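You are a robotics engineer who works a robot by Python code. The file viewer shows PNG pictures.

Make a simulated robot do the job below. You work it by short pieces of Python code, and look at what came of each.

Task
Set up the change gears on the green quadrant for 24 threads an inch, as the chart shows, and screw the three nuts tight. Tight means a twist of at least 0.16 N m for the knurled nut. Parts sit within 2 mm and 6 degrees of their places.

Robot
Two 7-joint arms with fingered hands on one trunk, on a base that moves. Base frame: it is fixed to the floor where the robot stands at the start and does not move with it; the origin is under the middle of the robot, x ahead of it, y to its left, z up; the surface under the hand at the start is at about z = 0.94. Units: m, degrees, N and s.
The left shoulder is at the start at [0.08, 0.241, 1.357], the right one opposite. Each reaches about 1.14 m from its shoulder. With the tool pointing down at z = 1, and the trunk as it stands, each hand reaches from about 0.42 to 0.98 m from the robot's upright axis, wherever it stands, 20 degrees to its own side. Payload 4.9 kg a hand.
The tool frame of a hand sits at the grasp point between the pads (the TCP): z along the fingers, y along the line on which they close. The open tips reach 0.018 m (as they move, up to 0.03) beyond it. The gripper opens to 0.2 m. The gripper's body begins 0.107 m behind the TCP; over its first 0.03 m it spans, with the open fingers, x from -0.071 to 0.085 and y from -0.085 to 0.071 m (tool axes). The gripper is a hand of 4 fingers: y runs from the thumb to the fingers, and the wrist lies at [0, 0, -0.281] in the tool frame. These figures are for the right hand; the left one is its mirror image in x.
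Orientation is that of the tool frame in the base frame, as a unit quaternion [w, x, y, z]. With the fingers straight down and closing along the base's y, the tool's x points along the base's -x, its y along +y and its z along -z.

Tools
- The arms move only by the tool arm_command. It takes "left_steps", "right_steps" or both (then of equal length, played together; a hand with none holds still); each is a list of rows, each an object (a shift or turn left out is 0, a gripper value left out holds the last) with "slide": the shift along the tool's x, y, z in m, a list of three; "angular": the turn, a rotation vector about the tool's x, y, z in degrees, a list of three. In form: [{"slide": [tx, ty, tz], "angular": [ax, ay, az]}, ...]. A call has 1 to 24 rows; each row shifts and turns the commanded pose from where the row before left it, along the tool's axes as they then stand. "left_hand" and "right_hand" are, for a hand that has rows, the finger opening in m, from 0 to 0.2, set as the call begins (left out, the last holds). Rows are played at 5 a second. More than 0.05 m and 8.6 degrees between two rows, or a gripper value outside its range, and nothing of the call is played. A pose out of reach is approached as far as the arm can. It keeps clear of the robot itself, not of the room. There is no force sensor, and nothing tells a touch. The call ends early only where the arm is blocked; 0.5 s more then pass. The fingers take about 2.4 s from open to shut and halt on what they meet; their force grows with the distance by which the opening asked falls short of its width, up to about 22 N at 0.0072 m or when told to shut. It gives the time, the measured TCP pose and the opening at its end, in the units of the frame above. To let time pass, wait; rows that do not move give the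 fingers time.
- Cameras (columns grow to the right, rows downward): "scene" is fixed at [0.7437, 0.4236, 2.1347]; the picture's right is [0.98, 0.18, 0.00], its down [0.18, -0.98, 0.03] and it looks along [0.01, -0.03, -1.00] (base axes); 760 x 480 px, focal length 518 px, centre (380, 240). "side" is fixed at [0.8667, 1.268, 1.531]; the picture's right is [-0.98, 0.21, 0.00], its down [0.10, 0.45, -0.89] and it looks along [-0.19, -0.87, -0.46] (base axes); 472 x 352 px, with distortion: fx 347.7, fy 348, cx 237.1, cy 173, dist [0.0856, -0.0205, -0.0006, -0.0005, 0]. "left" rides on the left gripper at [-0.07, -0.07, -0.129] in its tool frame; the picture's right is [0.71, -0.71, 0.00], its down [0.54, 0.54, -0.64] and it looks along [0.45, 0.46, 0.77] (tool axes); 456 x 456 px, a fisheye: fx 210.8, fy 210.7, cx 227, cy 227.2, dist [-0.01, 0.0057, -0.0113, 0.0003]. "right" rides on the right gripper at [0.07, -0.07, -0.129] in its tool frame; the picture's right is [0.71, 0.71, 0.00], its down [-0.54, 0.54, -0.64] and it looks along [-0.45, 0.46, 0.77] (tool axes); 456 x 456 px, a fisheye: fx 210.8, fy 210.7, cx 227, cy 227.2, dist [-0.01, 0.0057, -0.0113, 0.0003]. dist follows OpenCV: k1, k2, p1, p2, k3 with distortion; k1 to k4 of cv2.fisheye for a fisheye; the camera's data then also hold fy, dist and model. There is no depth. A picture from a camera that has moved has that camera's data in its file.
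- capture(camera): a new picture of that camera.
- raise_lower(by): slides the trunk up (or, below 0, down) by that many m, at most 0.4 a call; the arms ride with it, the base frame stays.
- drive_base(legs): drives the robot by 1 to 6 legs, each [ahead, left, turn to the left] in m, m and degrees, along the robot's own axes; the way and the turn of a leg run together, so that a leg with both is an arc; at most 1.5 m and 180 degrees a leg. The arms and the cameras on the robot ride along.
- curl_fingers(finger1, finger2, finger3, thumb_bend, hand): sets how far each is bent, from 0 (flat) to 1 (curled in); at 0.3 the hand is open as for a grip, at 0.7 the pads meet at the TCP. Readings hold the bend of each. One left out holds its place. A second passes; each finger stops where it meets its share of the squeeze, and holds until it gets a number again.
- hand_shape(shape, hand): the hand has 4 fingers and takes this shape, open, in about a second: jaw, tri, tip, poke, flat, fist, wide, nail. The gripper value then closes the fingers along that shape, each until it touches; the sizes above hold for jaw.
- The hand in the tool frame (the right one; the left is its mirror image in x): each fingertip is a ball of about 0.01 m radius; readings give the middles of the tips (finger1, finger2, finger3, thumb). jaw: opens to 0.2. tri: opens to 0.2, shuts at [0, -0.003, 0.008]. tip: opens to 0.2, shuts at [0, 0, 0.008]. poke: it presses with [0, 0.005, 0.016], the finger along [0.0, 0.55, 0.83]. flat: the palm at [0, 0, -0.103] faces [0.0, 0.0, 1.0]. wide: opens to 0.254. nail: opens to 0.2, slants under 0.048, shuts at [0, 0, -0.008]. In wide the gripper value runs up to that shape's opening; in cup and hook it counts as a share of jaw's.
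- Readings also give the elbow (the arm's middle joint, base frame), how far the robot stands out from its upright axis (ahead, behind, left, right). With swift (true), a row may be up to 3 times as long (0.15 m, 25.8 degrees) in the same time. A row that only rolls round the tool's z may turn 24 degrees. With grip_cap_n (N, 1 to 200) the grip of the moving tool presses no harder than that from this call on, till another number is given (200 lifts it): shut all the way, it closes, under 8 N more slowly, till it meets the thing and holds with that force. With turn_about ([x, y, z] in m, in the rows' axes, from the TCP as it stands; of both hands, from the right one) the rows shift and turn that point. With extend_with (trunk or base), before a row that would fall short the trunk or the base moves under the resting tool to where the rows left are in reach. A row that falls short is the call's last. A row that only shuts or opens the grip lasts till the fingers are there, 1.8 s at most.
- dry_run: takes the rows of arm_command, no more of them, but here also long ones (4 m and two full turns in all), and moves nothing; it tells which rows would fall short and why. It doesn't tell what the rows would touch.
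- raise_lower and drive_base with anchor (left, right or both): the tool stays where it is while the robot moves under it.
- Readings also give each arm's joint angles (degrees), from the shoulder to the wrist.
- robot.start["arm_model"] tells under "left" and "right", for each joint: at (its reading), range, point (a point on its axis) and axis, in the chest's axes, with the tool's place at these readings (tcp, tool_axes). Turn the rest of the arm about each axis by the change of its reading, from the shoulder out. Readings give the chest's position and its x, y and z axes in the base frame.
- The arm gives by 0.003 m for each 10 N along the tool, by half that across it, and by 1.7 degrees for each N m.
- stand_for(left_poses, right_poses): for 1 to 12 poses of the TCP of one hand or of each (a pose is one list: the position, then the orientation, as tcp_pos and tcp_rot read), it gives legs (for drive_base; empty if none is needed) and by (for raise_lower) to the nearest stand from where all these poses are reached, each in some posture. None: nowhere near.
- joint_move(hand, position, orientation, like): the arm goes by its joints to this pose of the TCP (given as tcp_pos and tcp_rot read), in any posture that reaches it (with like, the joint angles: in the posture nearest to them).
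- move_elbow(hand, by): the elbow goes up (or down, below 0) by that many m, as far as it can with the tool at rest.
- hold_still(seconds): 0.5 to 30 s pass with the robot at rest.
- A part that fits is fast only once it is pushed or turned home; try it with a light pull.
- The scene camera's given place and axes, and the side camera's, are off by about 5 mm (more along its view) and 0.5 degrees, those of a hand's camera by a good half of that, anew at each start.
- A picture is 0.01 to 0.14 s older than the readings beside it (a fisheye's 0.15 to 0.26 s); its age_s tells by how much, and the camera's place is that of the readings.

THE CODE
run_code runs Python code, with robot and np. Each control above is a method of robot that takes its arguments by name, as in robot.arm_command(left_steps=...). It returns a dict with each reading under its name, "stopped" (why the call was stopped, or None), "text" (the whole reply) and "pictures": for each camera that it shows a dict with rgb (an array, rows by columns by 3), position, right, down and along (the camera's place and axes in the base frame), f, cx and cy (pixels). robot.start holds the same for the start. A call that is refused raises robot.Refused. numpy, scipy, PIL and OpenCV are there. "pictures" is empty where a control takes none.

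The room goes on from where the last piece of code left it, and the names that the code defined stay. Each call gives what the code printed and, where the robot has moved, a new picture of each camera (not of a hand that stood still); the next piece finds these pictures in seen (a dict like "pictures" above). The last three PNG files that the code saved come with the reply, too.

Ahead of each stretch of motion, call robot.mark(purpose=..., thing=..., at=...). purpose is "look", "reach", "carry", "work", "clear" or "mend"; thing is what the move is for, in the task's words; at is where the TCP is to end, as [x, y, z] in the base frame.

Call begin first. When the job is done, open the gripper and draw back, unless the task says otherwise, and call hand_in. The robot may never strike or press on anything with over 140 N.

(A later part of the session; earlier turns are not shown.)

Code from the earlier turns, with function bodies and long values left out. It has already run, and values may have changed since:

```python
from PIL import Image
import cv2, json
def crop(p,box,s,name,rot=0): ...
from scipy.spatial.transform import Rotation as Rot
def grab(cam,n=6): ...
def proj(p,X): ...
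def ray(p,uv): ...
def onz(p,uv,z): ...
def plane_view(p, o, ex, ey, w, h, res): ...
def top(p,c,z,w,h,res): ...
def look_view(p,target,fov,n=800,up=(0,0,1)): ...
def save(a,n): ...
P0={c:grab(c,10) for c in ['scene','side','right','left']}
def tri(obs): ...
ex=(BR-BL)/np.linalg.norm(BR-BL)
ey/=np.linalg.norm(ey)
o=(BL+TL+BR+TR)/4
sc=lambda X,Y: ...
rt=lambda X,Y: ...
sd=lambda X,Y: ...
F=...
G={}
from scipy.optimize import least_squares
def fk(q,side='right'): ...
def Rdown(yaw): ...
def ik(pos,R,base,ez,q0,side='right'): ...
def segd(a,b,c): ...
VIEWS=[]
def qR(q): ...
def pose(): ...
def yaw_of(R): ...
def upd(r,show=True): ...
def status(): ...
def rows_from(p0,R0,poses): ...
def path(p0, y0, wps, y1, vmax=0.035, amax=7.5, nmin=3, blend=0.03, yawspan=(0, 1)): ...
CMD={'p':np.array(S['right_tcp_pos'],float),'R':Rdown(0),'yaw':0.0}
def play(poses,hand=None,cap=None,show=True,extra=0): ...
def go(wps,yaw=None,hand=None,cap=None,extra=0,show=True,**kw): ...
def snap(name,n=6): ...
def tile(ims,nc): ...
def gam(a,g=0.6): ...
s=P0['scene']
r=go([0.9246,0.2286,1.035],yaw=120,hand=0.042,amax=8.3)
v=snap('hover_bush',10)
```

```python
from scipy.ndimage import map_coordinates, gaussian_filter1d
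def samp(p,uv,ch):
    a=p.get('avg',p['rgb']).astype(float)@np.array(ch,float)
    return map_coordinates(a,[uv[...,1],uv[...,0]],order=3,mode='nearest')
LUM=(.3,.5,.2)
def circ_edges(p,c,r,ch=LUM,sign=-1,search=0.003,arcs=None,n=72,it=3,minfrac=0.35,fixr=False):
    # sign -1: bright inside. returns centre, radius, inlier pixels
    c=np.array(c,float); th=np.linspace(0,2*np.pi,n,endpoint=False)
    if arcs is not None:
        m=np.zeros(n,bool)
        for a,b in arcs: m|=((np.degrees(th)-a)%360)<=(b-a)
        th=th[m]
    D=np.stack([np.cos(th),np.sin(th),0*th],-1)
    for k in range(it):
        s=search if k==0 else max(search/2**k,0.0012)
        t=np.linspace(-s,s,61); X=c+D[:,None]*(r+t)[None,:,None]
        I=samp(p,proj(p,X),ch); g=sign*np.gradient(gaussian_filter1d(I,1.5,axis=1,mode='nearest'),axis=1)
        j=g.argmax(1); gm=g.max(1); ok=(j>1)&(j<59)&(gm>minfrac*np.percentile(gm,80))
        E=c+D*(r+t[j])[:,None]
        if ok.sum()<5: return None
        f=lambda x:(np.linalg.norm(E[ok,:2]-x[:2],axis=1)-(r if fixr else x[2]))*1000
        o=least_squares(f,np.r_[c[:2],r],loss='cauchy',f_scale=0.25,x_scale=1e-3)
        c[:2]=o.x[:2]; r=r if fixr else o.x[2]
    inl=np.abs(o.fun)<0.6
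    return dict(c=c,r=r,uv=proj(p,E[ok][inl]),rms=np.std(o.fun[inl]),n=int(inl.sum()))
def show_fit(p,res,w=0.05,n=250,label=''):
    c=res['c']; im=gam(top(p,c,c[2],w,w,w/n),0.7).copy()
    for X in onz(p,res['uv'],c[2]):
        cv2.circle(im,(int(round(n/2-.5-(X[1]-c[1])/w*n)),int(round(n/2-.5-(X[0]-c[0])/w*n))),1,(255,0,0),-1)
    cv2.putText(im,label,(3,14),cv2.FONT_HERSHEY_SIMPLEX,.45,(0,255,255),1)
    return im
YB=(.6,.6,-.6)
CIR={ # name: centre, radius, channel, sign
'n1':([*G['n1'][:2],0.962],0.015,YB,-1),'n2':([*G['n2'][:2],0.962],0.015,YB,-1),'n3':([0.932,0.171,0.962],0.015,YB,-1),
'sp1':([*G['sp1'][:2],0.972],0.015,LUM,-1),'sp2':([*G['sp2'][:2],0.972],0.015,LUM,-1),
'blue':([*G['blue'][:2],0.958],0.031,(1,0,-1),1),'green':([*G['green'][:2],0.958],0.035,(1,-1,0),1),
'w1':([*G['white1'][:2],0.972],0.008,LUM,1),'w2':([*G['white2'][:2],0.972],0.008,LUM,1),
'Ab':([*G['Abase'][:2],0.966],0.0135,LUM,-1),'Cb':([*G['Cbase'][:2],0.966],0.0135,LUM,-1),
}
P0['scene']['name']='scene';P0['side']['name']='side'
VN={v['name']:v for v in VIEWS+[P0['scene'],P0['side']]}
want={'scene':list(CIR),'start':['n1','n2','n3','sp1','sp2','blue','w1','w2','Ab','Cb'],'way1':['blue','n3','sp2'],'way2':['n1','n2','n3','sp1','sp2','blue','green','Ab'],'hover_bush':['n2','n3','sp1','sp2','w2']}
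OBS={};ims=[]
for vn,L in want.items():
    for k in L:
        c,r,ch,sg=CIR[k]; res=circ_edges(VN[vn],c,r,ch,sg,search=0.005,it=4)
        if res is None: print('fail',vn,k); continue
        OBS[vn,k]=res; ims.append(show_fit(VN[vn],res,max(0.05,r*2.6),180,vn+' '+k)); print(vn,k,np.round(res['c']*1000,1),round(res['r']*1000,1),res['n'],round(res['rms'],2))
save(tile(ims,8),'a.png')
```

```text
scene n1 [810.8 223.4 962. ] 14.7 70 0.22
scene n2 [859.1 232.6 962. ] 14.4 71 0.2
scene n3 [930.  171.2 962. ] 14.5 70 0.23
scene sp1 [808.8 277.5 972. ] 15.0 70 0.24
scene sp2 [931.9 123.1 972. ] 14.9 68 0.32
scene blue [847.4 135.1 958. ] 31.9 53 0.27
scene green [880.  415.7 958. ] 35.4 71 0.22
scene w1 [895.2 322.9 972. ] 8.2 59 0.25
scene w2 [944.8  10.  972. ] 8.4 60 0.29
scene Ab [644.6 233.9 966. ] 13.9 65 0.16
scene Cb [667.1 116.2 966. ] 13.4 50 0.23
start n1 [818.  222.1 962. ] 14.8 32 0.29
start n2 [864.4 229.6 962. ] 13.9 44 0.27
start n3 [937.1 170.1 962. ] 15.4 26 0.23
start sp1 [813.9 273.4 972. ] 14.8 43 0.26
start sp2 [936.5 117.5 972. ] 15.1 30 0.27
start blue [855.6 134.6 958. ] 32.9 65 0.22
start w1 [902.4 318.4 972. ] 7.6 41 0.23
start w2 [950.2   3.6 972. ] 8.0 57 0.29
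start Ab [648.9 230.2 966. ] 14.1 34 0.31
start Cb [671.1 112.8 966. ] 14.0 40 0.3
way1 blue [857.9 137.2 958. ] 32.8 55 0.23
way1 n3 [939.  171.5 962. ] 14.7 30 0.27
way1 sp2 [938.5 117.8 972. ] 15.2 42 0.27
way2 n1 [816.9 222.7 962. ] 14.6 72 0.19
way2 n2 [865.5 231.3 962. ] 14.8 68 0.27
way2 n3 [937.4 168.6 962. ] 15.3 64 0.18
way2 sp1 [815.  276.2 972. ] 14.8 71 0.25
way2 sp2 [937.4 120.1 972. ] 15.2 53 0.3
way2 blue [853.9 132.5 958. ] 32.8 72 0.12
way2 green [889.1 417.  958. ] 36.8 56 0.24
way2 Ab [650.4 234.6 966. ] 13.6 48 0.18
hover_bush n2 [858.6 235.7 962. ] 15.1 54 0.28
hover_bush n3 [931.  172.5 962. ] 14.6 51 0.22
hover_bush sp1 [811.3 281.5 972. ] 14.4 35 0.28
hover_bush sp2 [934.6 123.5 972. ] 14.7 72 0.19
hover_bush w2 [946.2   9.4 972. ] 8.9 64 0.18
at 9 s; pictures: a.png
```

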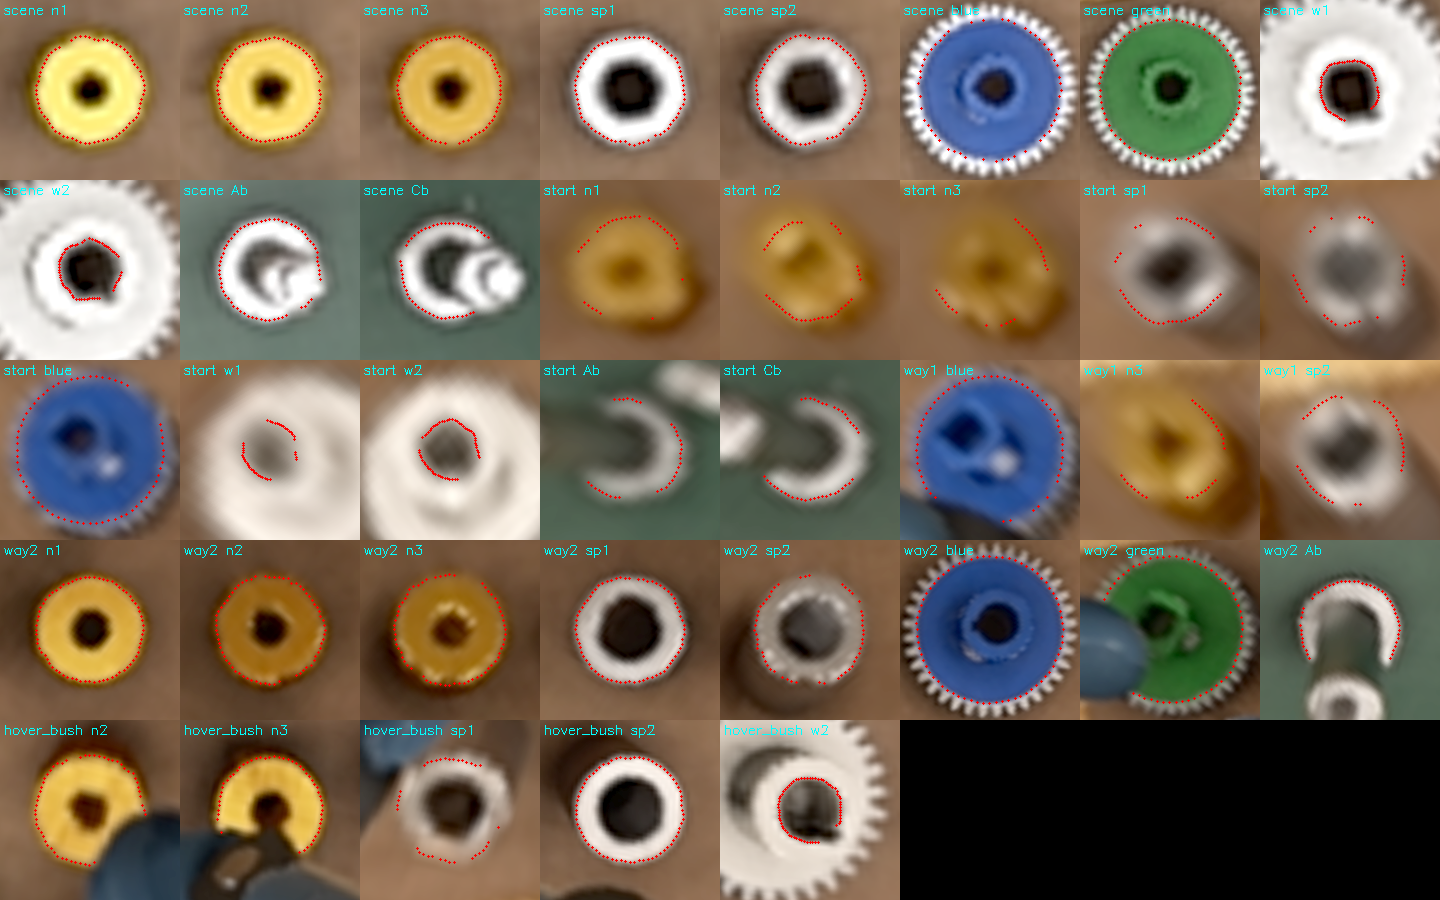

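```python
def camR(p): 
    M=np.stack([p['right'],p['down'],p['along']],1); U,_,Vt=np.linalg.svd(M); return U@Vt
MR=np.mean([v['R'].T@camR(v) for v in VIEWS],0); U,_,Vt=np.linalg.svd(MR); MR=U@Vt
MT=np.mean([v['R'].T@(v['position']-v['tcp']) for v in VIEWS],0); print(MR,MT,[np.round(v['R'].T@(v['position']-v['tcp']),4) for v in VIEWS])
def toolpose(v):
    R=camR(v)@MR.T; return v['position']-R@MT,R
def corr(v,mount,d=None):
    # corrected camera dict
    q=dict(v)
    if v['name'].startswith(('scene','side')):
        R=Rot.from_rotvec(mount[3:6]).as_matrix()@camR(v); t=v['position']+mount[:3]
    else:
        tp,TR_=toolpose(v)
        if d is not None: tp=tp+d[:3]; TR_=Rot.from_rotvec(d[3:]).as_matrix()@TR_
        R=TR_@Rot.from_rotvec(mount[3:6]).as_matrix()@MR; t=tp+TR_@(MT+mount[:3]); q['tp']=tp;q['TR']=TR_
    q['position']=t;q['right'],q['down'],q['along']=R.T
    return q
PT={}  # (view,point)->(uv,sigma px)
for (vn,k),res in OBS.items(): PT[vn,k]=(proj(VN[vn],res['c']),0.2 if res['n']>=48 else 0.45)
for k,kk in [('c1','c1'),('c2','c2'),('c3','c3'),('c4','c4'),('Atip','Atip'),('Ctip','Ctip'),('Btip','Btip'),('bush','bush'),('sp1','sp1'),('sp2','sp2'),('n1','n1'),('n2','n2'),('Abase','Ab'),('Cbase','Cb'),('white1','w1'),('white2','w2'),('blue','blueH'),('green','greenH'),('red','redH'),('yellow','yellowH')]:
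    for vn,uv in zip(['scene','start','side'],F[k]):
        if uv is not None and (vn,kk) not in PT: PT[vn,kk]=(np.array(uv),0.5)
hb=lambda X,Y:np.array((130+X/5.5-.5,90+Y/5.5-.5)); w2=lambda X,Y:np.array((100+X/4.5-.5,100+Y/4.5-.5))
PT['hover_bush','bush']=(hb(502,572),.3);PT['way2','bush']=(w2(140,274),.3)
PT['hover_bush','yellowH']=(hb(112,1031),.4);PT['way2','c2']=(w2(612,684),.5);PT['way2','greenH']=(w2(619,576),.5)
def lv_px(p,target,fov,n,X,Y):
    d=np.asarray(target)-p['position']; d=d/np.linalg.norm(d); ex=np.cross(d,(0,0,1)); ex/=np.linalg.norm(ex); ey=np.cross(d,ex)
    return proj(p,np.asarray(target)+ex*(X-n/2)*fov/n+ey*(Y-n/2)*fov/n)
PT['way2','Atip']=(lv_px(VN['way2'],[0.648,0.232,0.99],0.08,600,325,198),.3)
ZG={'n1':'nut','n2':'nut','n3':'nut','sp1':'sp','sp2':'sp','w1':'hub','w2':'hub','blueH':'hub','greenH':'hub','redH':'hub','yellowH':'hub','blue':'disc','green':'disc','Ab':'col','Cb':'col','Atip':'tip','Btip':'tip','Ctip':'tip','c1':'brd','c2':'brd','c3':'brd','c4':'brd'}
XY={'blueH':'blue','greenH':'green','Atip':'A','Ab':'A','Ctip':'C','Cb':'C','Btip':'B'}
BAS={'x':{},'z':{}}
def BA(extra=None,verbose=True,sp=0.0004,sr=0.1):
    VN.update({v['name']:v for v in VIEWS})
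    pts=sorted({k for _,k in PT}); hv=sorted({vn for vn,_ in PT if vn not in('scene','side')})
    xs=sorted({XY.get(k,k) for k in pts}); zs=sorted({ZG.get(k,k) for k in pts})
    for k in pts:
        if XY.get(k,k) not in BAS['x'] or ZG.get(k,k) not in BAS['z']:
            ob=[(VN[vn],uv) for (vn,kk),(uv,s) in PT.items() if kk==k]
            X=tri(ob)[0] if len(ob)>1 else onz(ob[0][0],ob[0][1],BAS['z'].get(ZG.get(k,k),0.97))
            BAS['x'].setdefault(XY.get(k,k),X[:2]); BAS['z'].setdefault(ZG.get(k,k),X[2])
    x0=np.r_[np.zeros(18+6*len(hv)),np.concatenate([BAS['x'][k] for k in xs]),[BAS['z'][k] for k in zs]]
    o1=18+6*len(hv);o2=o1+2*len(xs)
    byv={}
    for (vn,k),(uv,s) in PT.items(): byv.setdefault(vn,[]).append((xs.index(XY.get(k,k)),zs.index(ZG.get(k,k)),uv,s,k))
    def cams(x):
        C={'scene':corr(VN['scene'],x[6:12]),'side':corr(VN['side'],x[12:18])}
        for i,vn in enumerate(hv): C[vn]=corr(VN[vn],x[:6],x[18+6*i:24+6*i])
        return C
    def f(x):
        C=cams(x);r=[]
        for vn,L in byv.items():
            X=np.array([[x[o1+2*a],x[o1+2*a+1],x[o2+b]] for a,b,_,_,_ in L])
            r.append(((proj(C[vn],X)-np.array([l[2] for l in L]))/np.array([l[3] for l in L])[:,None]).ravel())
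        r.append(x[:6]/np.r_[[.003]*3,[.005]*3]); r.append(x[6:18]/np.tile(np.r_[[.007]*3,[.009]*3],2))
        r.append(x[18:o1]/np.tile(np.r_[[sp]*3,[np.radians(sr)]*3],len(hv)))
        if extra: r.append(extra(x[:6]))
        return np.concatenate(r)
    o=least_squares(f,x0,loss='soft_l1',f_scale=1.5,x_scale=1e-3)
    x=o.x; cov=np.linalg.inv(o.jac.T@o.jac); sd_=np.sqrt(np.diag(cov))
    for i,k in enumerate(xs): BAS['x'][k]=x[o1+2*i:o1+2*i+2]
    for i,k in enumerate(zs): BAS['z'][k]=x[o2+i]
    BAS['mount']=x[:6];BAS['scene']=x[6:12];BAS['side']=x[12:18];BAS['C']=cams(x)
    print('mount mm',np.round(x[:3]*1e3,2),'deg',np.round(np.degrees(x[3:6]),2),'sd',np.round(sd_[:3]*1e3,2),np.round(np.degrees(sd_[3:6]),2),'rms',np.round(np.std(o.fun),2))
    if verbose:
        print({k:np.round(BAS['x'][k]*1e3,1).tolist() for k in xs}); print({k:(round(BAS['z'][k]*1e3,1),round(sd_[o2+i]*1e3,1)) for i,k in enumerate(zs)})
        for i,vn in enumerate(hv): print(vn,np.round(x[18+6*i:21+6*i]*1e3,2),np.round(np.degrees(x[21+6*i:24+6*i]),2),end=' | ')
        i=0
        for vn,L in byv.items():
            for l in L:
                e=o.fun[i:i+2];i+=2
                if np.abs(e).max()>3: print('big',vn,l[4],np.round(e*l[3],2))
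BA()
def overlay(p,curves,box,s,g=0.7):
    im=np.array(Image.fromarray(gam(p['rgb'],g)).crop(box).resize((int((box[2]-box[0])*s),int((box[3]-box[1])*s)),Image.BICUBIC))
    for X,col in curves:
        for uv in np.atleast_2d(proj(p,X)): cv2.circle(im,(int(round((uv[0]+.5-box[0])*s-.5)),int(round((uv[1]+.5-box[1])*s-.5))),1,col,-1)
    return im
def sphere(p,c,r,n=60):
    d=c-p['position'];D=np.linalg.norm(d);d=d/D;a=np.cross(d,p['down']);a/=np.linalg.norm(a);b=np.cross(d,a);t=np.linspace(0,2*np.pi,n,endpoint=False)[:,None]
    return c+(a*np.cos(t)+b*np.sin(t))*r/np.sqrt(1-(r/D)**2)
def circle(c,r,n=60,R=np.eye(3)):
    t=np.linspace(0,2*np.pi,n,endpoint=False); return np.asarray(c)+r*np.stack([np.cos(t),np.sin(t),0*t],1)@R.T
c=BAS['C']['hover_bush']
save(overlay(c,[(sphere(c,c['tp']+c['TR']@t,0.01),(255,0,0)) for t in c['tips']],(160,150,290,270),9),'a.png')
```

```text
[[ 0.7070827  -0.54167078 -0.45456224]
 [ 0.7071296   0.54285037  0.45307969]
 [ 0.00133925 -0.64179922  0.76687155]] [ 0.06899283 -0.07006825 -0.12918351] [array([ 0.0699, -0.0704, -0.1292]), array([ 0.0689, -0.0706, -0.1306]), array([ 0.0685, -0.0707, -0.1283]), array([ 0.0687, -0.0685, -0.1287])]
mount mm [2.59 0.17 0.76] deg [-0.16 -0.09 -0.26] sd [0.77 0.64 2.73] [0.12 0.12 0.11] rms 0.51
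{'A': [647.3, 234.2], 'B': [658.5, 175.0], 'C': [669.5, 115.6], 'blue': [850.7, 134.9], 'bush': [924.3, 230.4], 'c1': [730.8, 449.1], 'c2': [928.0, 479.3], 'c3': [1009.7, -52.8], 'c4': [812.8, -82.0], 'green': [884.2, 415.1], 'n1': [814.1, 223.3], 'n2': [862.1, 232.0], 'n3': [933.4, 170.4], 'redH': [848.2, -8.4], 'sp1': [812.5, 276.9], 'sp2': [935.7, 121.1], 'w1': [899.7, 322.1], 'w2': [948.0, 7.1], 'yellowH': [794.6, 388.0]}
{'brd': (np.float64(948.6), np.float64(3.0)), 'bush': (np.float64(994.0), np.float64(2.9)), 'col': (np.float64(964.1), np.float64(3.0)), 'disc': (np.float64(962.5), np.float64(2.9)), 'hub': (np.float64(971.4), np.float64(2.9)), 'nut': (np.float64(965.2), np.float64(2.9)), 'sp': (np.float64(971.6), np.float64(2.9)), 'tip': (np.float64(1017.6), np.float64(2.9))}
hover_bush [ 0.01 -0.   -0.36] [ 0.02 -0.03  0.03] | start [0.13 0.06 0.03] [ 0.09 -0.01 -0.09] | way1 [-0.07  0.02 -0.03] [-0.    0.01  0.01] | way2 [-0.08 -0.08  0.34] [-0.02 -0.01  0.06] |
at 9 s; pictures: a.png
```

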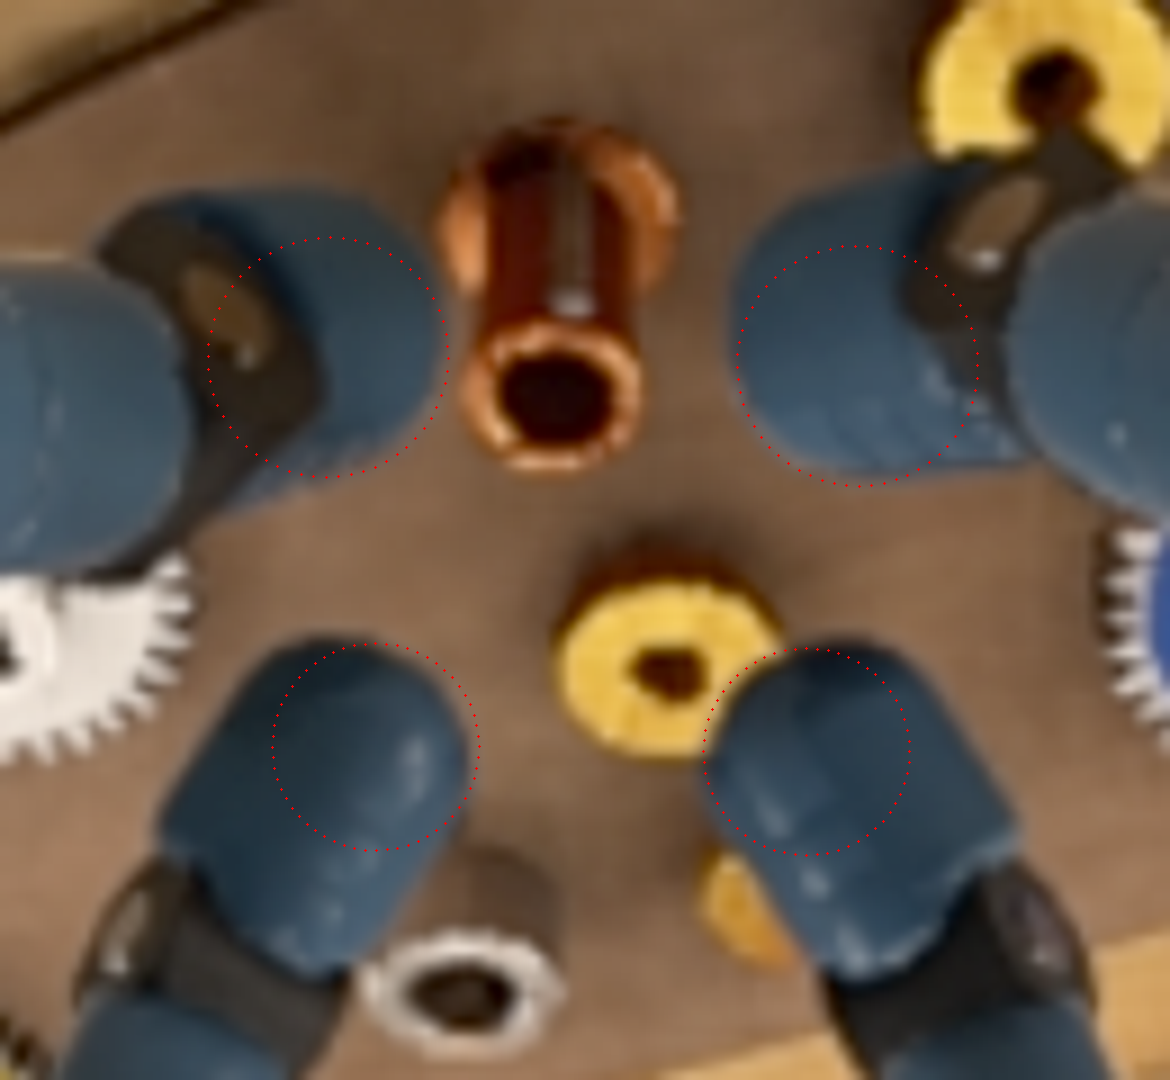

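```python
MT=np.array([0.0697,-0.0700,-0.1291])
zprior=lambda m:np.array([(m[2]+0.0003)/0.0005])
BA(zprior,False)
def sync(v=None,rot=True):
    v=v or VIEWS[-1]; tp,R=toolpose(v)
    print('cam-derived',np.round(tp*1e3,1),'minus cmd',np.round((tp-CMD['p'])*1e3,2),'rot',np.round(np.degrees(Rot.from_matrix(R@CMD['R'].T).as_rotvec()),2))
    CMD['p']=tp.copy()
    if rot: CMD['R']=R.copy(); CMD['yaw']=CMD['yaw']+((yaw_of(R)-CMD['yaw']+180)%360-180)
def peek(v=None):
    v=v or VIEWS[-1]; tp,R=toolpose(v)
    print('cam-derived',np.round(tp*1e3,1),'minus cmd',np.round((tp-CMD['p'])*1e3,2),'rot',np.round(np.degrees(Rot.from_matrix(R@CMD['R'].T).as_rotvec()),2))
def cv(v=None):
    v=v or VIEWS[-1]; return BAS['C'].get(v['name']) or corr(v,BAS['mount'])
sync()
print(BAS['x']['bush'],BAS['z'])
go([*BAS['x']['bush'],0.991],yaw=120,vmax=0.02)
v=snap('at_bush');peek()
c=cv(); save(overlay(c,[(circle([*BAS['x']['bush'],BAS['z']['bush']],0.008),(255,0,0)),(circle([*c['tp'][:2],BAS['z']['bush']],0.008),(0,255,0))],(160,150,290,270),8),'a.png')
```

```text
mount mm [ 2.58  0.18 -0.26] deg [-0.16 -0.09 -0.26] sd [0.77 0.64 0.49] [0.12 0.12 0.11] rms 0.51
cam-derived [ 924.3  226.8 1035.3] minus cmd [-0.31 -1.8   0.33] rot [-0.11 -0.02 -0.05]
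[0.92430284 0.23039924] {'col': np.float64(0.965160865893975), 'tip': np.float64(1.0185888692067682), 'disc': np.float64(0.963489584541784), 'hub': np.float64(0.9724175160819742), 'bush': np.float64(0.995073217945353), 'brd': np.float64(0.9495960833092237), 'nut': np.float64(0.9661881668253001), 'sp': np.float64(0.9726280296824358)}
t 10.5 stop None tcp [0.9259 0.2307 0.9917] yaw 119.90 zaxis [-0.002  -0.0035] w 0.042 q [33.0, 82.7, -92.4, 81.8, 82.9, -86.5, -150.4]
   tips [[0.031, 0.0004, 0.0077], [-0.0004, 0.03, 0.0081], [-0.0295, 0.0002, 0.008], [0.0003, -0.031, 0.008]] elbow [0.6735, -0.1024, 1.3041]
   meas-cmd mm [1.6 0.3 0.7] rot [-0.2   0.11 -0.1 ]
cam-derived [924.8 230.8 990.5] minus cmd [ 0.45  0.45 -0.53] rot [-0.06  0.12 -0.19]
at 11 s; pictures: scene, right, side, a.png
```

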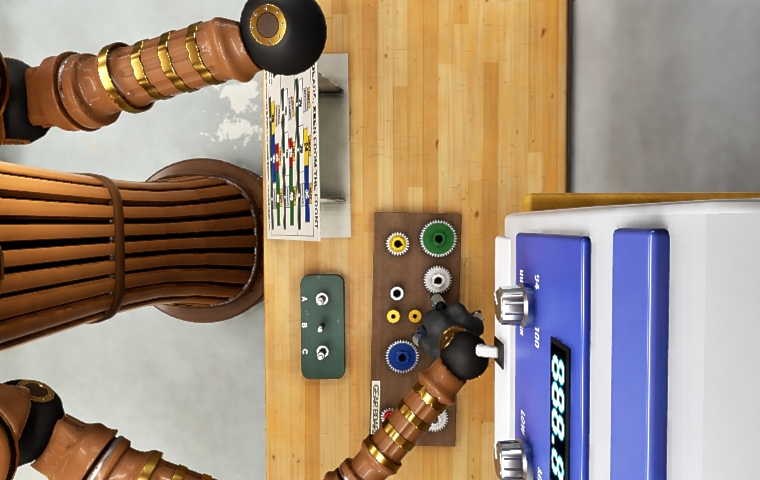

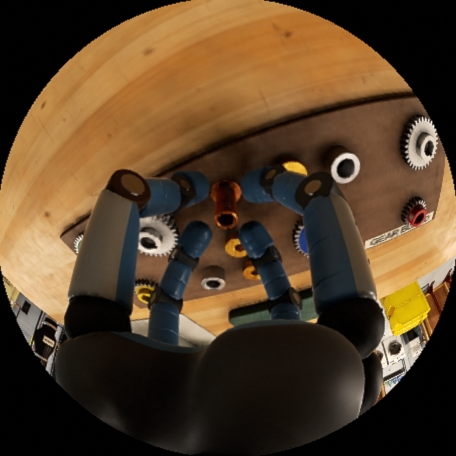

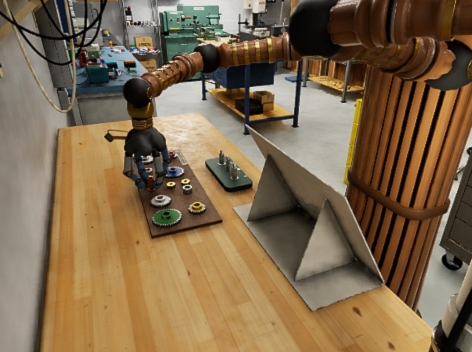

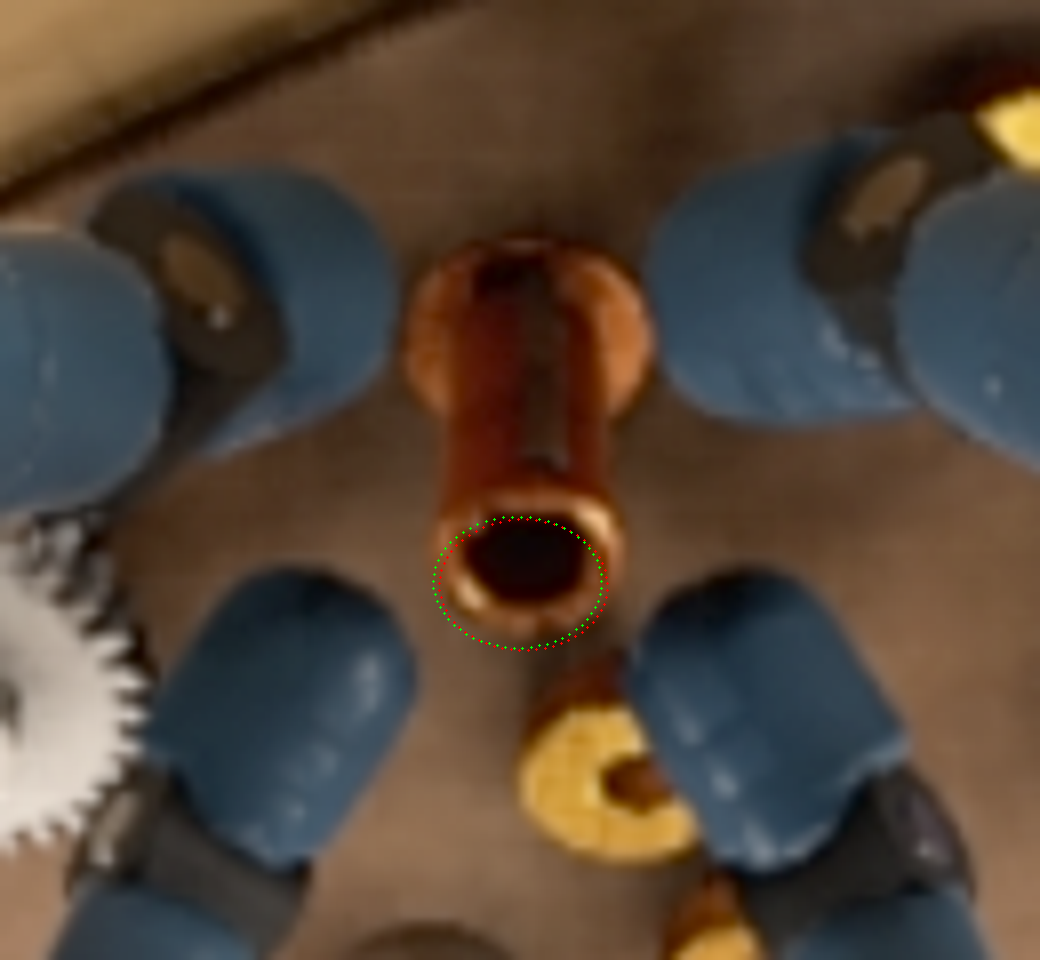

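```python
CIR.update({'bush':(None,0.0055,(1,0,0),1),'redH':(None,0.0083,(1,0,0),1),'yellowH':(None,0.0083,(.6,.6,0),1)})
RAD={'blue':0.0327,'green':0.0367,'w1':.0085,'w2':.0085}
def P3(k): return np.r_[BAS['x'][XY.get(k,k)],BAS['z'][ZG.get(k,k)]]
def measure(v,names,search=0.004,nmin=30,arcs={},fn='a.png'):
    c=cv(v);ims=[]
    for k in names:
        _,r,ch,sg=CIR[k]; r=RAD.get(k,r)
        res=circ_edges(c,P3(k),r,ch,sg,search=search,it=4,arcs=arcs.get(k))
        if res is None: print(k,'fail'); continue
        ok=res['n']>=nmin and abs(res['r']-r)<0.0012
        print(k,'d',np.round((res['c']-P3(k))[:2]*1e3,1),'r',round(res['r']*1e3,1),res['n'],round(res['rms'],2),ok)
        ims.append(show_fit(c,res,max(0.05,r*2.6),240,k+('' if ok else ' NO')))
        if ok: PT[v['name'],k]=(proj(c,res['c']),0.2 if res['n']>=52 else 0.45)
        else: PT.pop((v['name'],k),None)
    if ims and fn: save(tile(ims,min(5,len(ims))),fn)
measure(VN['hover_bush'],['bush','redH','yellowH'],fn='b.png')
measure(VIEWS[-1],['bush','sp1','sp2','w1','w2','redH','n2'])
BA(zprior,True,sp=0.001,sr=0.15)
```

```text
bush d [-0.6 -0.1] r 6.4 64 0.25 True
redH d [ 0.7 -0.4] r 8.6 67 0.22 True
yellowH d [-1.   0.8] r 8.6 50 0.29 True
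bush d [ 3.  -1.1] r 5.9 60 0.19 True
sp1 d [ 6.  -2.1] r 14.7 41 0.33 True
sp2 d [2.4 1.7] r 14.3 72 0.17 True
w1 d [ 2.3 -2.5] r 8.6 58 0.25 True
w2 d [1.7 5.1] r 8.7 64 0.21 True
redH d [5.  5.6] r 8.4 70 0.26 True
n2 d [4.1 0. ] r 14.1 40 0.29 True
mount mm [ 1.93 -0.2  -0.27] deg [-0.25  0.05 -0.26] sd [1.03 0.94 0.49] [0.13 0.12 0.17] rms 0.52
{'A': [647.1, 234.3], 'B': [658.5, 175.2], 'C': [669.4, 115.7], 'blue': [850.6, 135.0], 'bush': [924.4, 230.4], 'c1': [730.6, 449.5], 'c2': [927.9, 479.8], 'c3': [1009.7, -52.6], 'c4': [812.8, -82.0], 'green': [884.1, 415.5], 'n1': [814.1, 223.4], 'n2': [862.3, 232.3], 'n3': [933.6, 170.6], 'redH': [848.6, -8.6], 'sp1': [812.5, 277.1], 'sp2': [935.8, 121.1], 'w1': [899.4, 322.3], 'w2': [947.9, 7.3], 'yellowH': [794.6, 388.6]}
{'brd': (np.float64(948.8), np.float64(1.6)), 'bush': (np.float64(994.1), np.float64(1.3)), 'col': (np.float64(965.0), np.float64(1.4)), 'disc': (np.float64(962.8), np.float64(1.3)), 'hub': (np.float64(971.6), np.float64(1.3)), 'nut': (np.float64(964.9), np.float64(1.3)), 'sp': (np.float64(971.5), np.float64(1.3)), 'tip': (np.float64(1018.3), np.float64(1.3))}
at_bush [-0.24  0.01  2.51] [-0.03  0.02  0.1 ] | hover_bush [ 0.33 -0.04 -1.69] [ 0.03  0.02 -0.04] | start [ 0.49  0.08 -0.18] [ 0.04 -0.   -0.09] | way1 [-0.32 -0.04 -0.26] [-0.02  0.04 -0.  ] | way2 [-0.28 -0.05  0.17] [ 0.01 -0.02  0.09] |
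at 11 s; pictures: b.png, a.png
```

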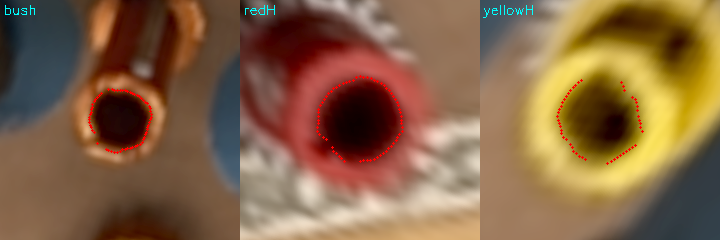

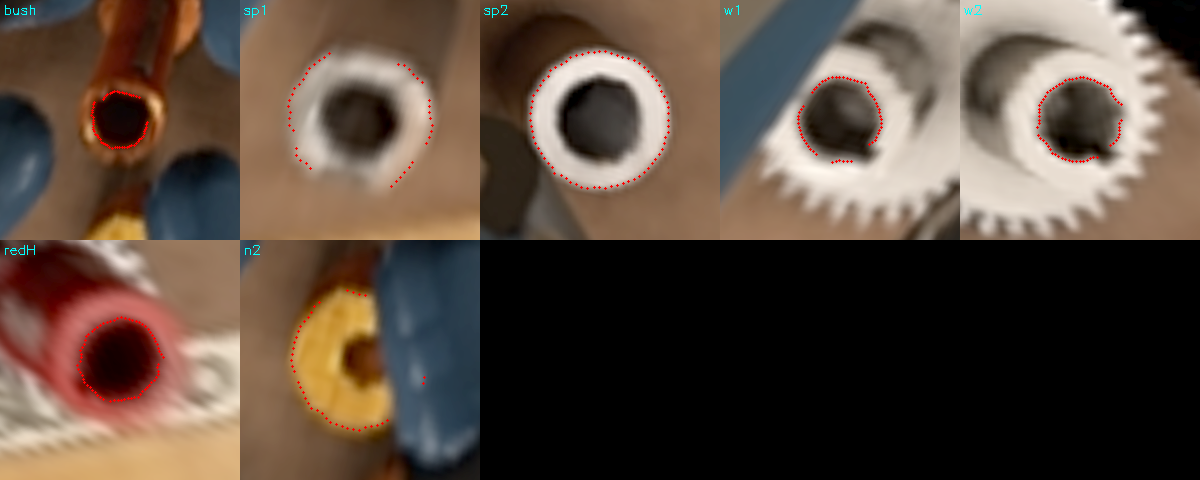

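```python
def grip(w,cap=None,n=1,show=True):
    kw={'grip_cap_n':cap} if cap else {}
    return upd(robot.arm_command(right_steps=[{'slide':[0,0,0]}]*n,right_hand=w,**kw),show)
r=grip(0.0,7,2)
v=snap('grip_bush',8);peek()
measure(v,['sp1','sp2','w1','w2','redH'],fn='b.png')
c=cv(); save(overlay(c,[(circle([*BAS['x']['bush'],BAS['z']['bush']],0.008),(255,0,0)),(circle([*c['tp'][:2],BAS['z']['bush']],0.008),(0,255,0))],(160,150,290,270),8),'a.png')
```

```text
t 12.3 stop None tcp [0.9259 0.2307 0.9917] yaw 119.90 zaxis [-0.002  -0.0035] w 0.0162 q [33.0, 82.7, -92.4, 81.8, 82.9, -86.4, -150.4]
   tips [[0.0163, 0.0002, 0.0076], [0.0002, 0.015, 0.0068], [-0.0159, 0.0002, 0.0069], [-0.0001, -0.0174, 0.0073]] elbow [0.6735, -0.1024, 1.3041]
cam-derived [924.8 230.9 990.5] minus cmd [ 0.45  0.46 -0.49] rot [-0.    0.07 -0.18]
sp1 d [-1.8 -0.3] r 15.2 53 0.28 True
sp2 d [-1.4 -2. ] r 14.9 71 0.21 True
w1 d [-5.2 -2.7] r 6.5 19 0.26 False
w2 d [-1.4 -3.1] r 9.0 65 0.23 True
redH d [-2.6 -3.1] r 8.8 67 0.23 True
at 12 s; pictures: scene, right, side, b.png, a.png
```

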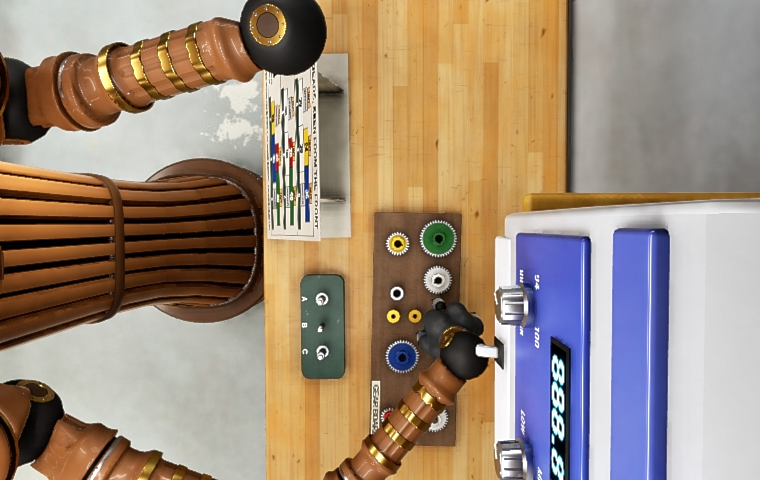

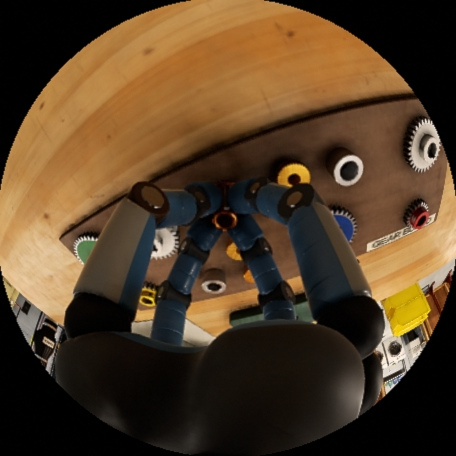

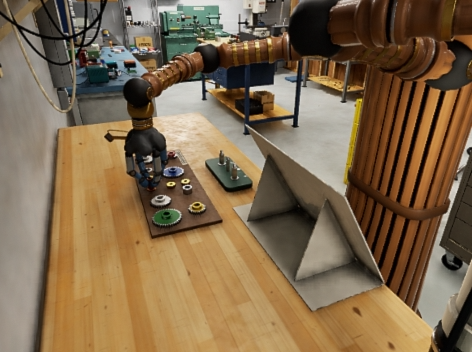

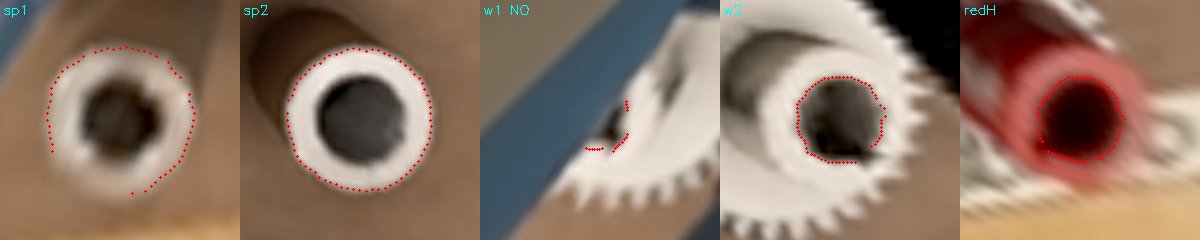

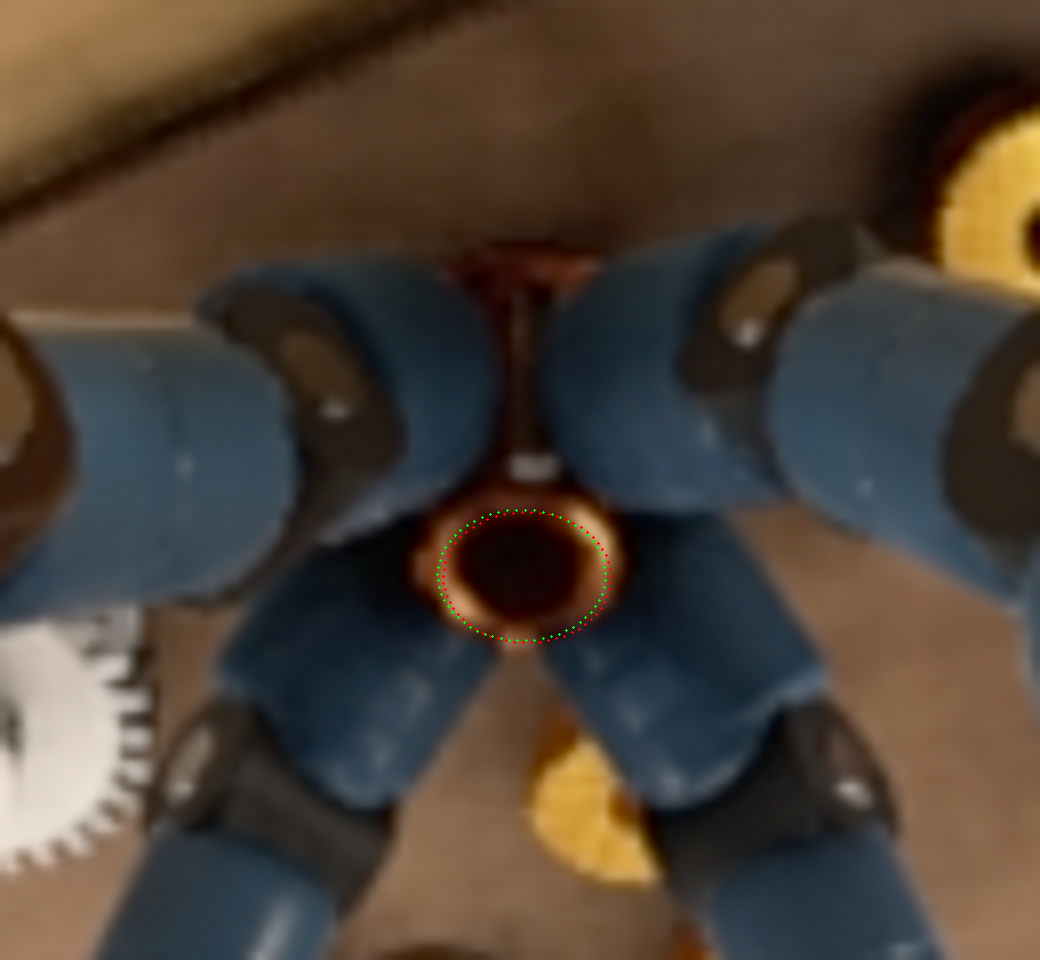

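```python
LAG={'way1':(0.003,0.15),'way2':(0.002,0.2),'hover_bush':(0.003,0.8),'at_bush':(0.005,0.15)}
import inspect
def BA(extra=None,verbose=True,sp=0.0004,sr=0.08):
    extra=extra or zprior
    VN.update({v['name']:v for v in VIEWS})
    pts=sorted({k for _,k in PT}); hv=[v['name'] for v in VIEWS if any(vn==v['name'] for vn,_ in PT)]
    fixed=('scene','side')
    xs=sorted({XY.get(k,k) for k in pts}); zs=sorted({ZG.get(k,k) for k in pts})
    for k in pts:
        if XY.get(k,k) not in BAS['x'] or ZG.get(k,k) not in BAS['z']:
            ob=[(cv(VN[vn]),uv) for (vn,kk),(uv,s) in PT.items() if kk==k]
            X=tri(ob)[0] if len(ob)>1 else onz(ob[0][0],ob[0][1],BAS['z'].get(ZG.get(k,k),0.97))
            BAS['x'].setdefault(XY.get(k,k),X[:2]); BAS['z'].setdefault(ZG.get(k,k),X[2])
    D=BAS.setdefault('d',{})
    x0=np.r_[BAS['mount'],BAS['scene'],BAS['side'],np.concatenate([D.get(vn,np.zeros(6)) for vn in hv]),np.concatenate([BAS['x'][k] for k in xs]),[BAS['z'][k] for k in zs]]
    z0=np.array([BAS['z'][k] for k in zs])
    o1=18+6*len(hv);o2=o1+2*len(xs)
    byv={}
    for (vn,k),(uv,s) in PT.items(): byv.setdefault(vn,[]).append((xs.index(XY.get(k,k)),zs.index(ZG.get(k,k)),uv,s,k))
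    arr={vn:(np.array([l[0] for l in L]),np.array([l[1] for l in L]),np.array([l[2] for l in L]),np.array([l[3] for l in L])[:,None]) for vn,L in byv.items()}
    sig=np.concatenate([np.r_[[LAG.get(vn,(sp,sr))[0]]*3,[np.radians(LAG.get(vn,(sp,sr))[1])]*3] for vn in hv])
    cache={}
    def cam1(x,vn):
        if vn=='scene': a=(x[6:12],None)
        elif vn=='side': a=(x[12:18],None)
        else: i=hv.index(vn); a=(x[:6],x[18+6*i:24+6*i])
        key=(vn,a[0].tobytes(),None if a[1] is None else a[1].tobytes())
        if key not in cache:
            if len(cache)>3000: cache.clear()
            cache[key]=corr(VN[vn],*a)
        return cache[key]
    def f(x):
        r=[]
        for vn,(a,b,uv,s) in arr.items():
            X=np.stack([x[o1+2*a],x[o1+2*a+1],x[o2+b]],1)
            r.append(((proj(cam1(x,vn),X)-uv)/s).ravel())
        r.append(x[:6]/np.r_[[.003]*3,[.005]*3]); r.append(x[6:18]/np.tile(np.r_[[.007]*3,[.009]*3],2))
        r.append(x[18:o1]/sig); r.append(extra(x[:6])); r.append((x[o2:]-z0)/0.02)
        return np.concatenate(r)
    o=least_squares(f,x0,loss='soft_l1',f_scale=1.5,x_scale=1e-3,max_nfev=25)
    x=o.x; cov=np.linalg.inv(o.jac.T@o.jac); sd_=np.sqrt(np.diag(cov))
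    for i,k in enumerate(xs): BAS['x'][k]=x[o1+2*i:o1+2*i+2].copy()
    for i,k in enumerate(zs): BAS['z'][k]=float(x[o2+i])
    for i,vn in enumerate(hv): D[vn]=x[18+6*i:24+6*i].copy()
    BAS['mount']=x[:6];BAS['scene']=x[6:12];BAS['side']=x[12:18];BAS['C']={vn:cam1(x,vn) for vn in hv+list(fixed)}
    print('mount mm',np.round(x[:3]*1e3,2),'deg',np.round(np.degrees(x[3:6]),2),'sd',np.round(sd_[:3]*1e3,2),np.round(np.degrees(sd_[3:6]),2),'rms',np.round(np.std(o.fun),2))
    if verbose:
        print({k:np.round(BAS['x'][k]*1e3,1).tolist() for k in xs}); print({k:(round(BAS['z'][k]*1e3,1),round(float(sd_[o2+i])*1e3,1)) for i,k in enumerate(zs)})
    for vn in hv[-(8 if verbose else 3):]: print(' ',vn,np.round(D[vn][:3]*1e3,2),np.round(np.degrees(D[vn][3:]),2))
    i=0
    for vn,L in byv.items():
        for l in L:
            e=o.fun[i:i+2];i+=2
            if np.abs(e).max()>3: print('big',vn,l[4],np.round(e*l[3],2))
measure(VIEWS[-1],['n3'],fn=None)
BA()
Bp=BAS['x']['B']; b0=CMD['p'].copy()
robot.mark(purpose='carry',thing='keyed bush onto stud B',at=[float(Bp[0]),float(Bp[1]),1.006])
go([[b0[0],b0[1],1.06],[0.80,0.205,1.10],[*Bp,1.096]],yaw=-34,amax=8.3,yawspan=(0.05,1),blend=0.05,extra=2)
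v=snap('bush_hoverB',8);peek()
c=cv(); save(overlay(c,[(circle(P3(k),r),(255,0,0)) for k,r in [('Ab',.0138),('Cb',.0138),('Atip',.004),('Btip',.004),('Ctip',.004)]],(130,100,330,280),6),'a.png')
```

```text
n3 d [-1.5 -1.6] r 14.5 41 0.23 True
mount mm [ 1.4  -0.41 -0.26] deg [-0.33 -0.01 -0.26] sd [1.22 1.08 0.49] [0.12 0.11 0.19] rms 0.47
{'A': [647.1, 233.8], 'B': [658.6, 174.7], 'C': [669.4, 115.4], 'blue': [850.3, 134.7], 'bush': [923.9, 229.9], 'c1': [730.5, 448.6], 'c2': [927.5, 478.9], 'c3': [1009.0, -52.4], 'c4': [812.5, -81.8], 'green': [883.8, 414.7], 'n1': [813.9, 222.9], 'n2': [861.9, 231.7], 'n3': [933.0, 170.1], 'redH': [848.0, -8.6], 'sp1': [812.3, 276.6], 'sp2': [935.3, 120.8], 'w1': [899.0, 321.6], 'w2': [947.3, 7.3], 'yellowH': [794.4, 387.8]}
{'brd': (950.7, 1.3), 'bush': (995.8, 1.0), 'col': (966.5, 1.3), 'disc': (964.6, 1.1), 'hub': (973.4, 1.0), 'nut': (966.8, 1.0), 'sp': (973.3, 1.0), 'tip': (1019.7, 1.2)}
  start [ 0.04  0.02 -0.02] [ 0.02  0.01 -0.04]
  way1 [-0.99  0.21 -0.07] [ 0.    0.01 -0.02]
  way2 [-1.22 -0.74  1.27] [-0.04 -0.02  0.07]
  hover_bush [ 0.06 -1.11 -0.66] [-0.01  0.08 -0.09]
  at_bush [-0.54 -1.08  3.88] [-0.03  0.02  0.04]
  grip_bush [ 0.01  0.03 -0.06] [0.01 0.01 0.04]
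t 17.4 stop None tcp [0.6591 0.1748 1.0951] yaw -33.72 zaxis [-0.0038  0.0012] w 0.0162 q [52.0, 87.1, -86.1, 131.4, 90.3, -94.7, 33.5]
   tips [[0.0168, 0.0001, 0.0072], [-0.0001, 0.0152, 0.008], [-0.0159, 0.0002, 0.0069], [-0.0001, -0.0174, 0.0073]] elbow [0.6111, -0.2363, 1.3474]
   meas-cmd mm [ 0.52  0.11 -0.9 ] rot [0.07 0.22 0.28]
cam-derived [ 661.   175.5 1094.2] minus cmd [ 2.45  0.83 -1.81] rot [0.21 0.11 0.16]
at 17 s; pictures: scene, right, side, a.png
```

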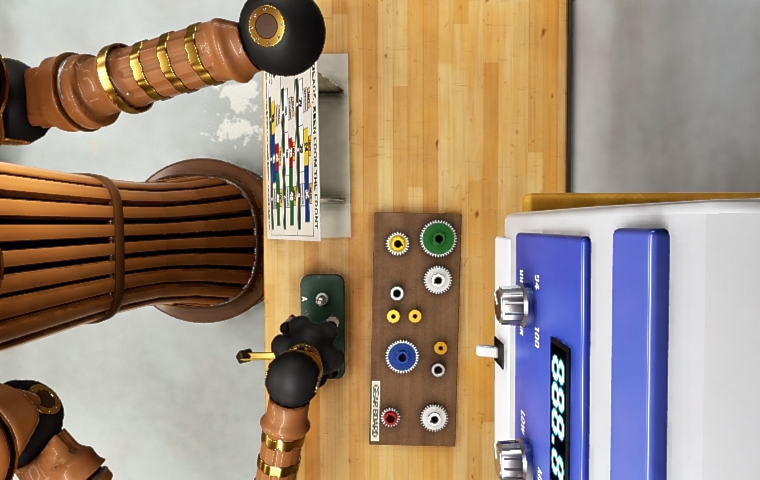

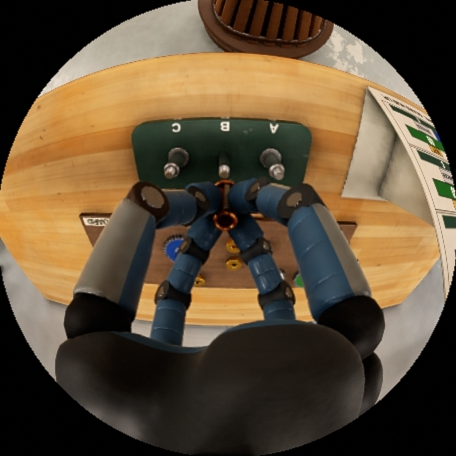

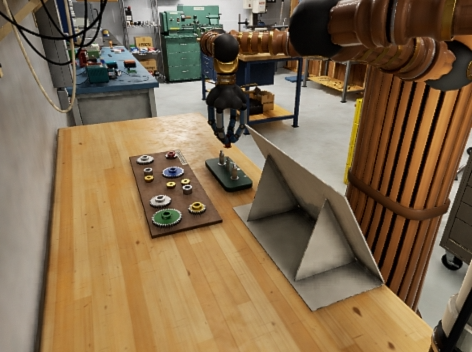

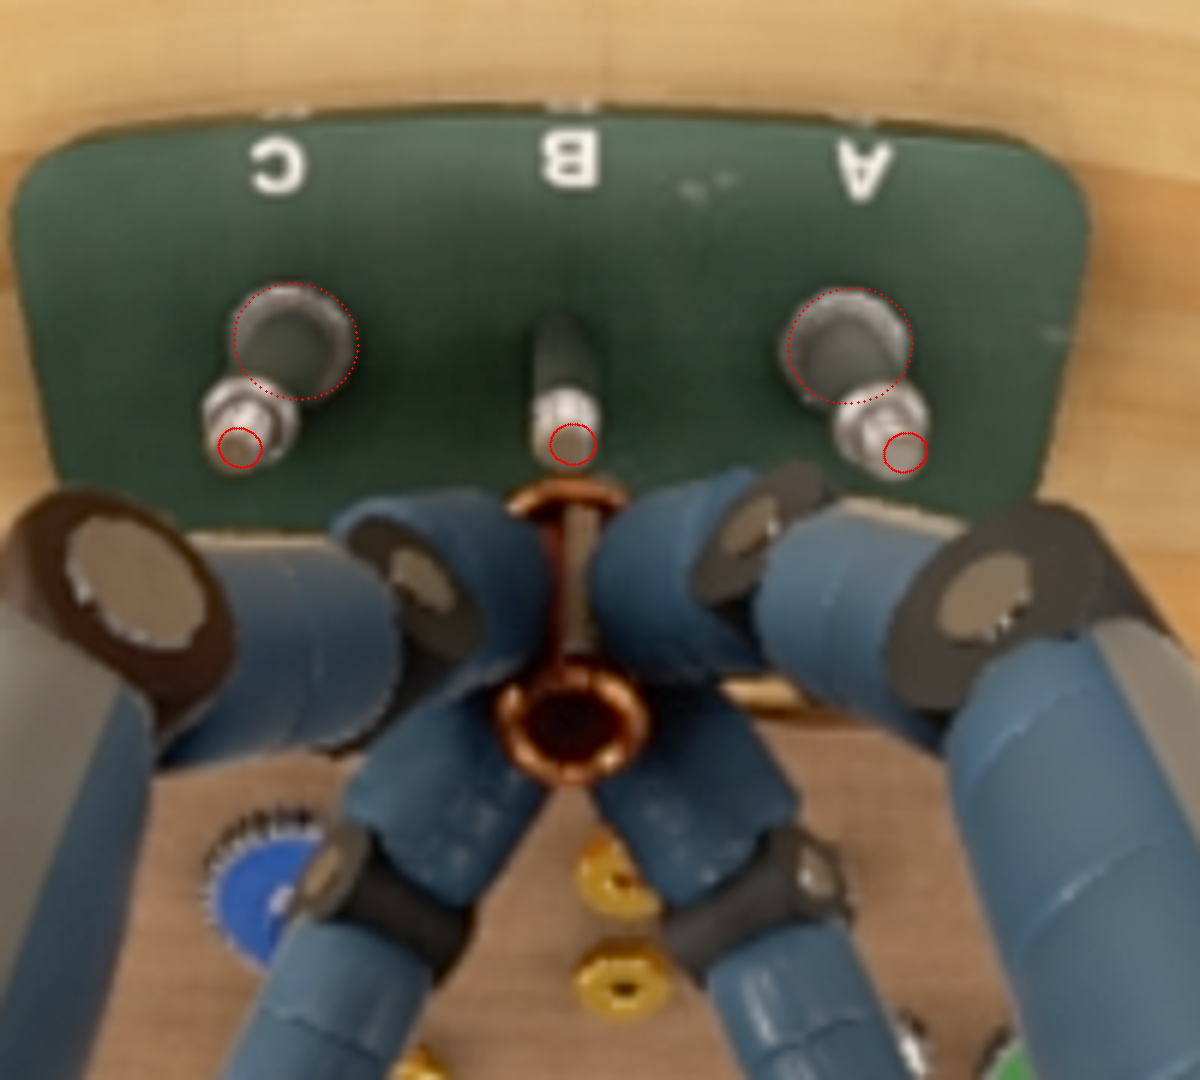

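```python
CIR.update({'Atip':(None,0.005,(1,0,0),-1),'Btip':(None,0.005,(1,0,0),-1),'Ctip':(None,0.005,(1,0,0),-1)})
RAD.update(bush=0.006)
v=VIEWS[-1]
measure(v,['Ab','Cb','n1'],search=0.003,arcs={'Ab':[(100,340)],'Cb':[(20,260)]},fn='b.png')
c=cv()
save(gam(tile([top(c,P3(k),P3(k)[2],0.04,0.04,0.0001) for k in['Atip','Btip','Ctip']]+[top(cv(VN['way2']),P3('Atip'),P3('Atip')[2],0.04,0.04,0.0001),top(cv(VN['at_bush']),P3('bush'),0.954,0.04,0.04,0.0001),top(cv(VN['grip_bush']),P3('bush'),0.954,0.04,0.04,0.0001)],3),0.8),'a.png')
save(tile([plane_view(c,o+np.array([0,-0.1,-0.03]),ex,ey,0.3,0.25,0.0004)],1),'c.png')
```

```text
Ab d [ 1.7 -1.1] r 14.2 40 0.21 True
Cb d [ 1.1 -1.3] r 14.1 39 0.21 True
n1 d [ 1.  -0.9] r 14.8 30 0.24 True
at 17 s; pictures: b.png, a.png, c.png
```

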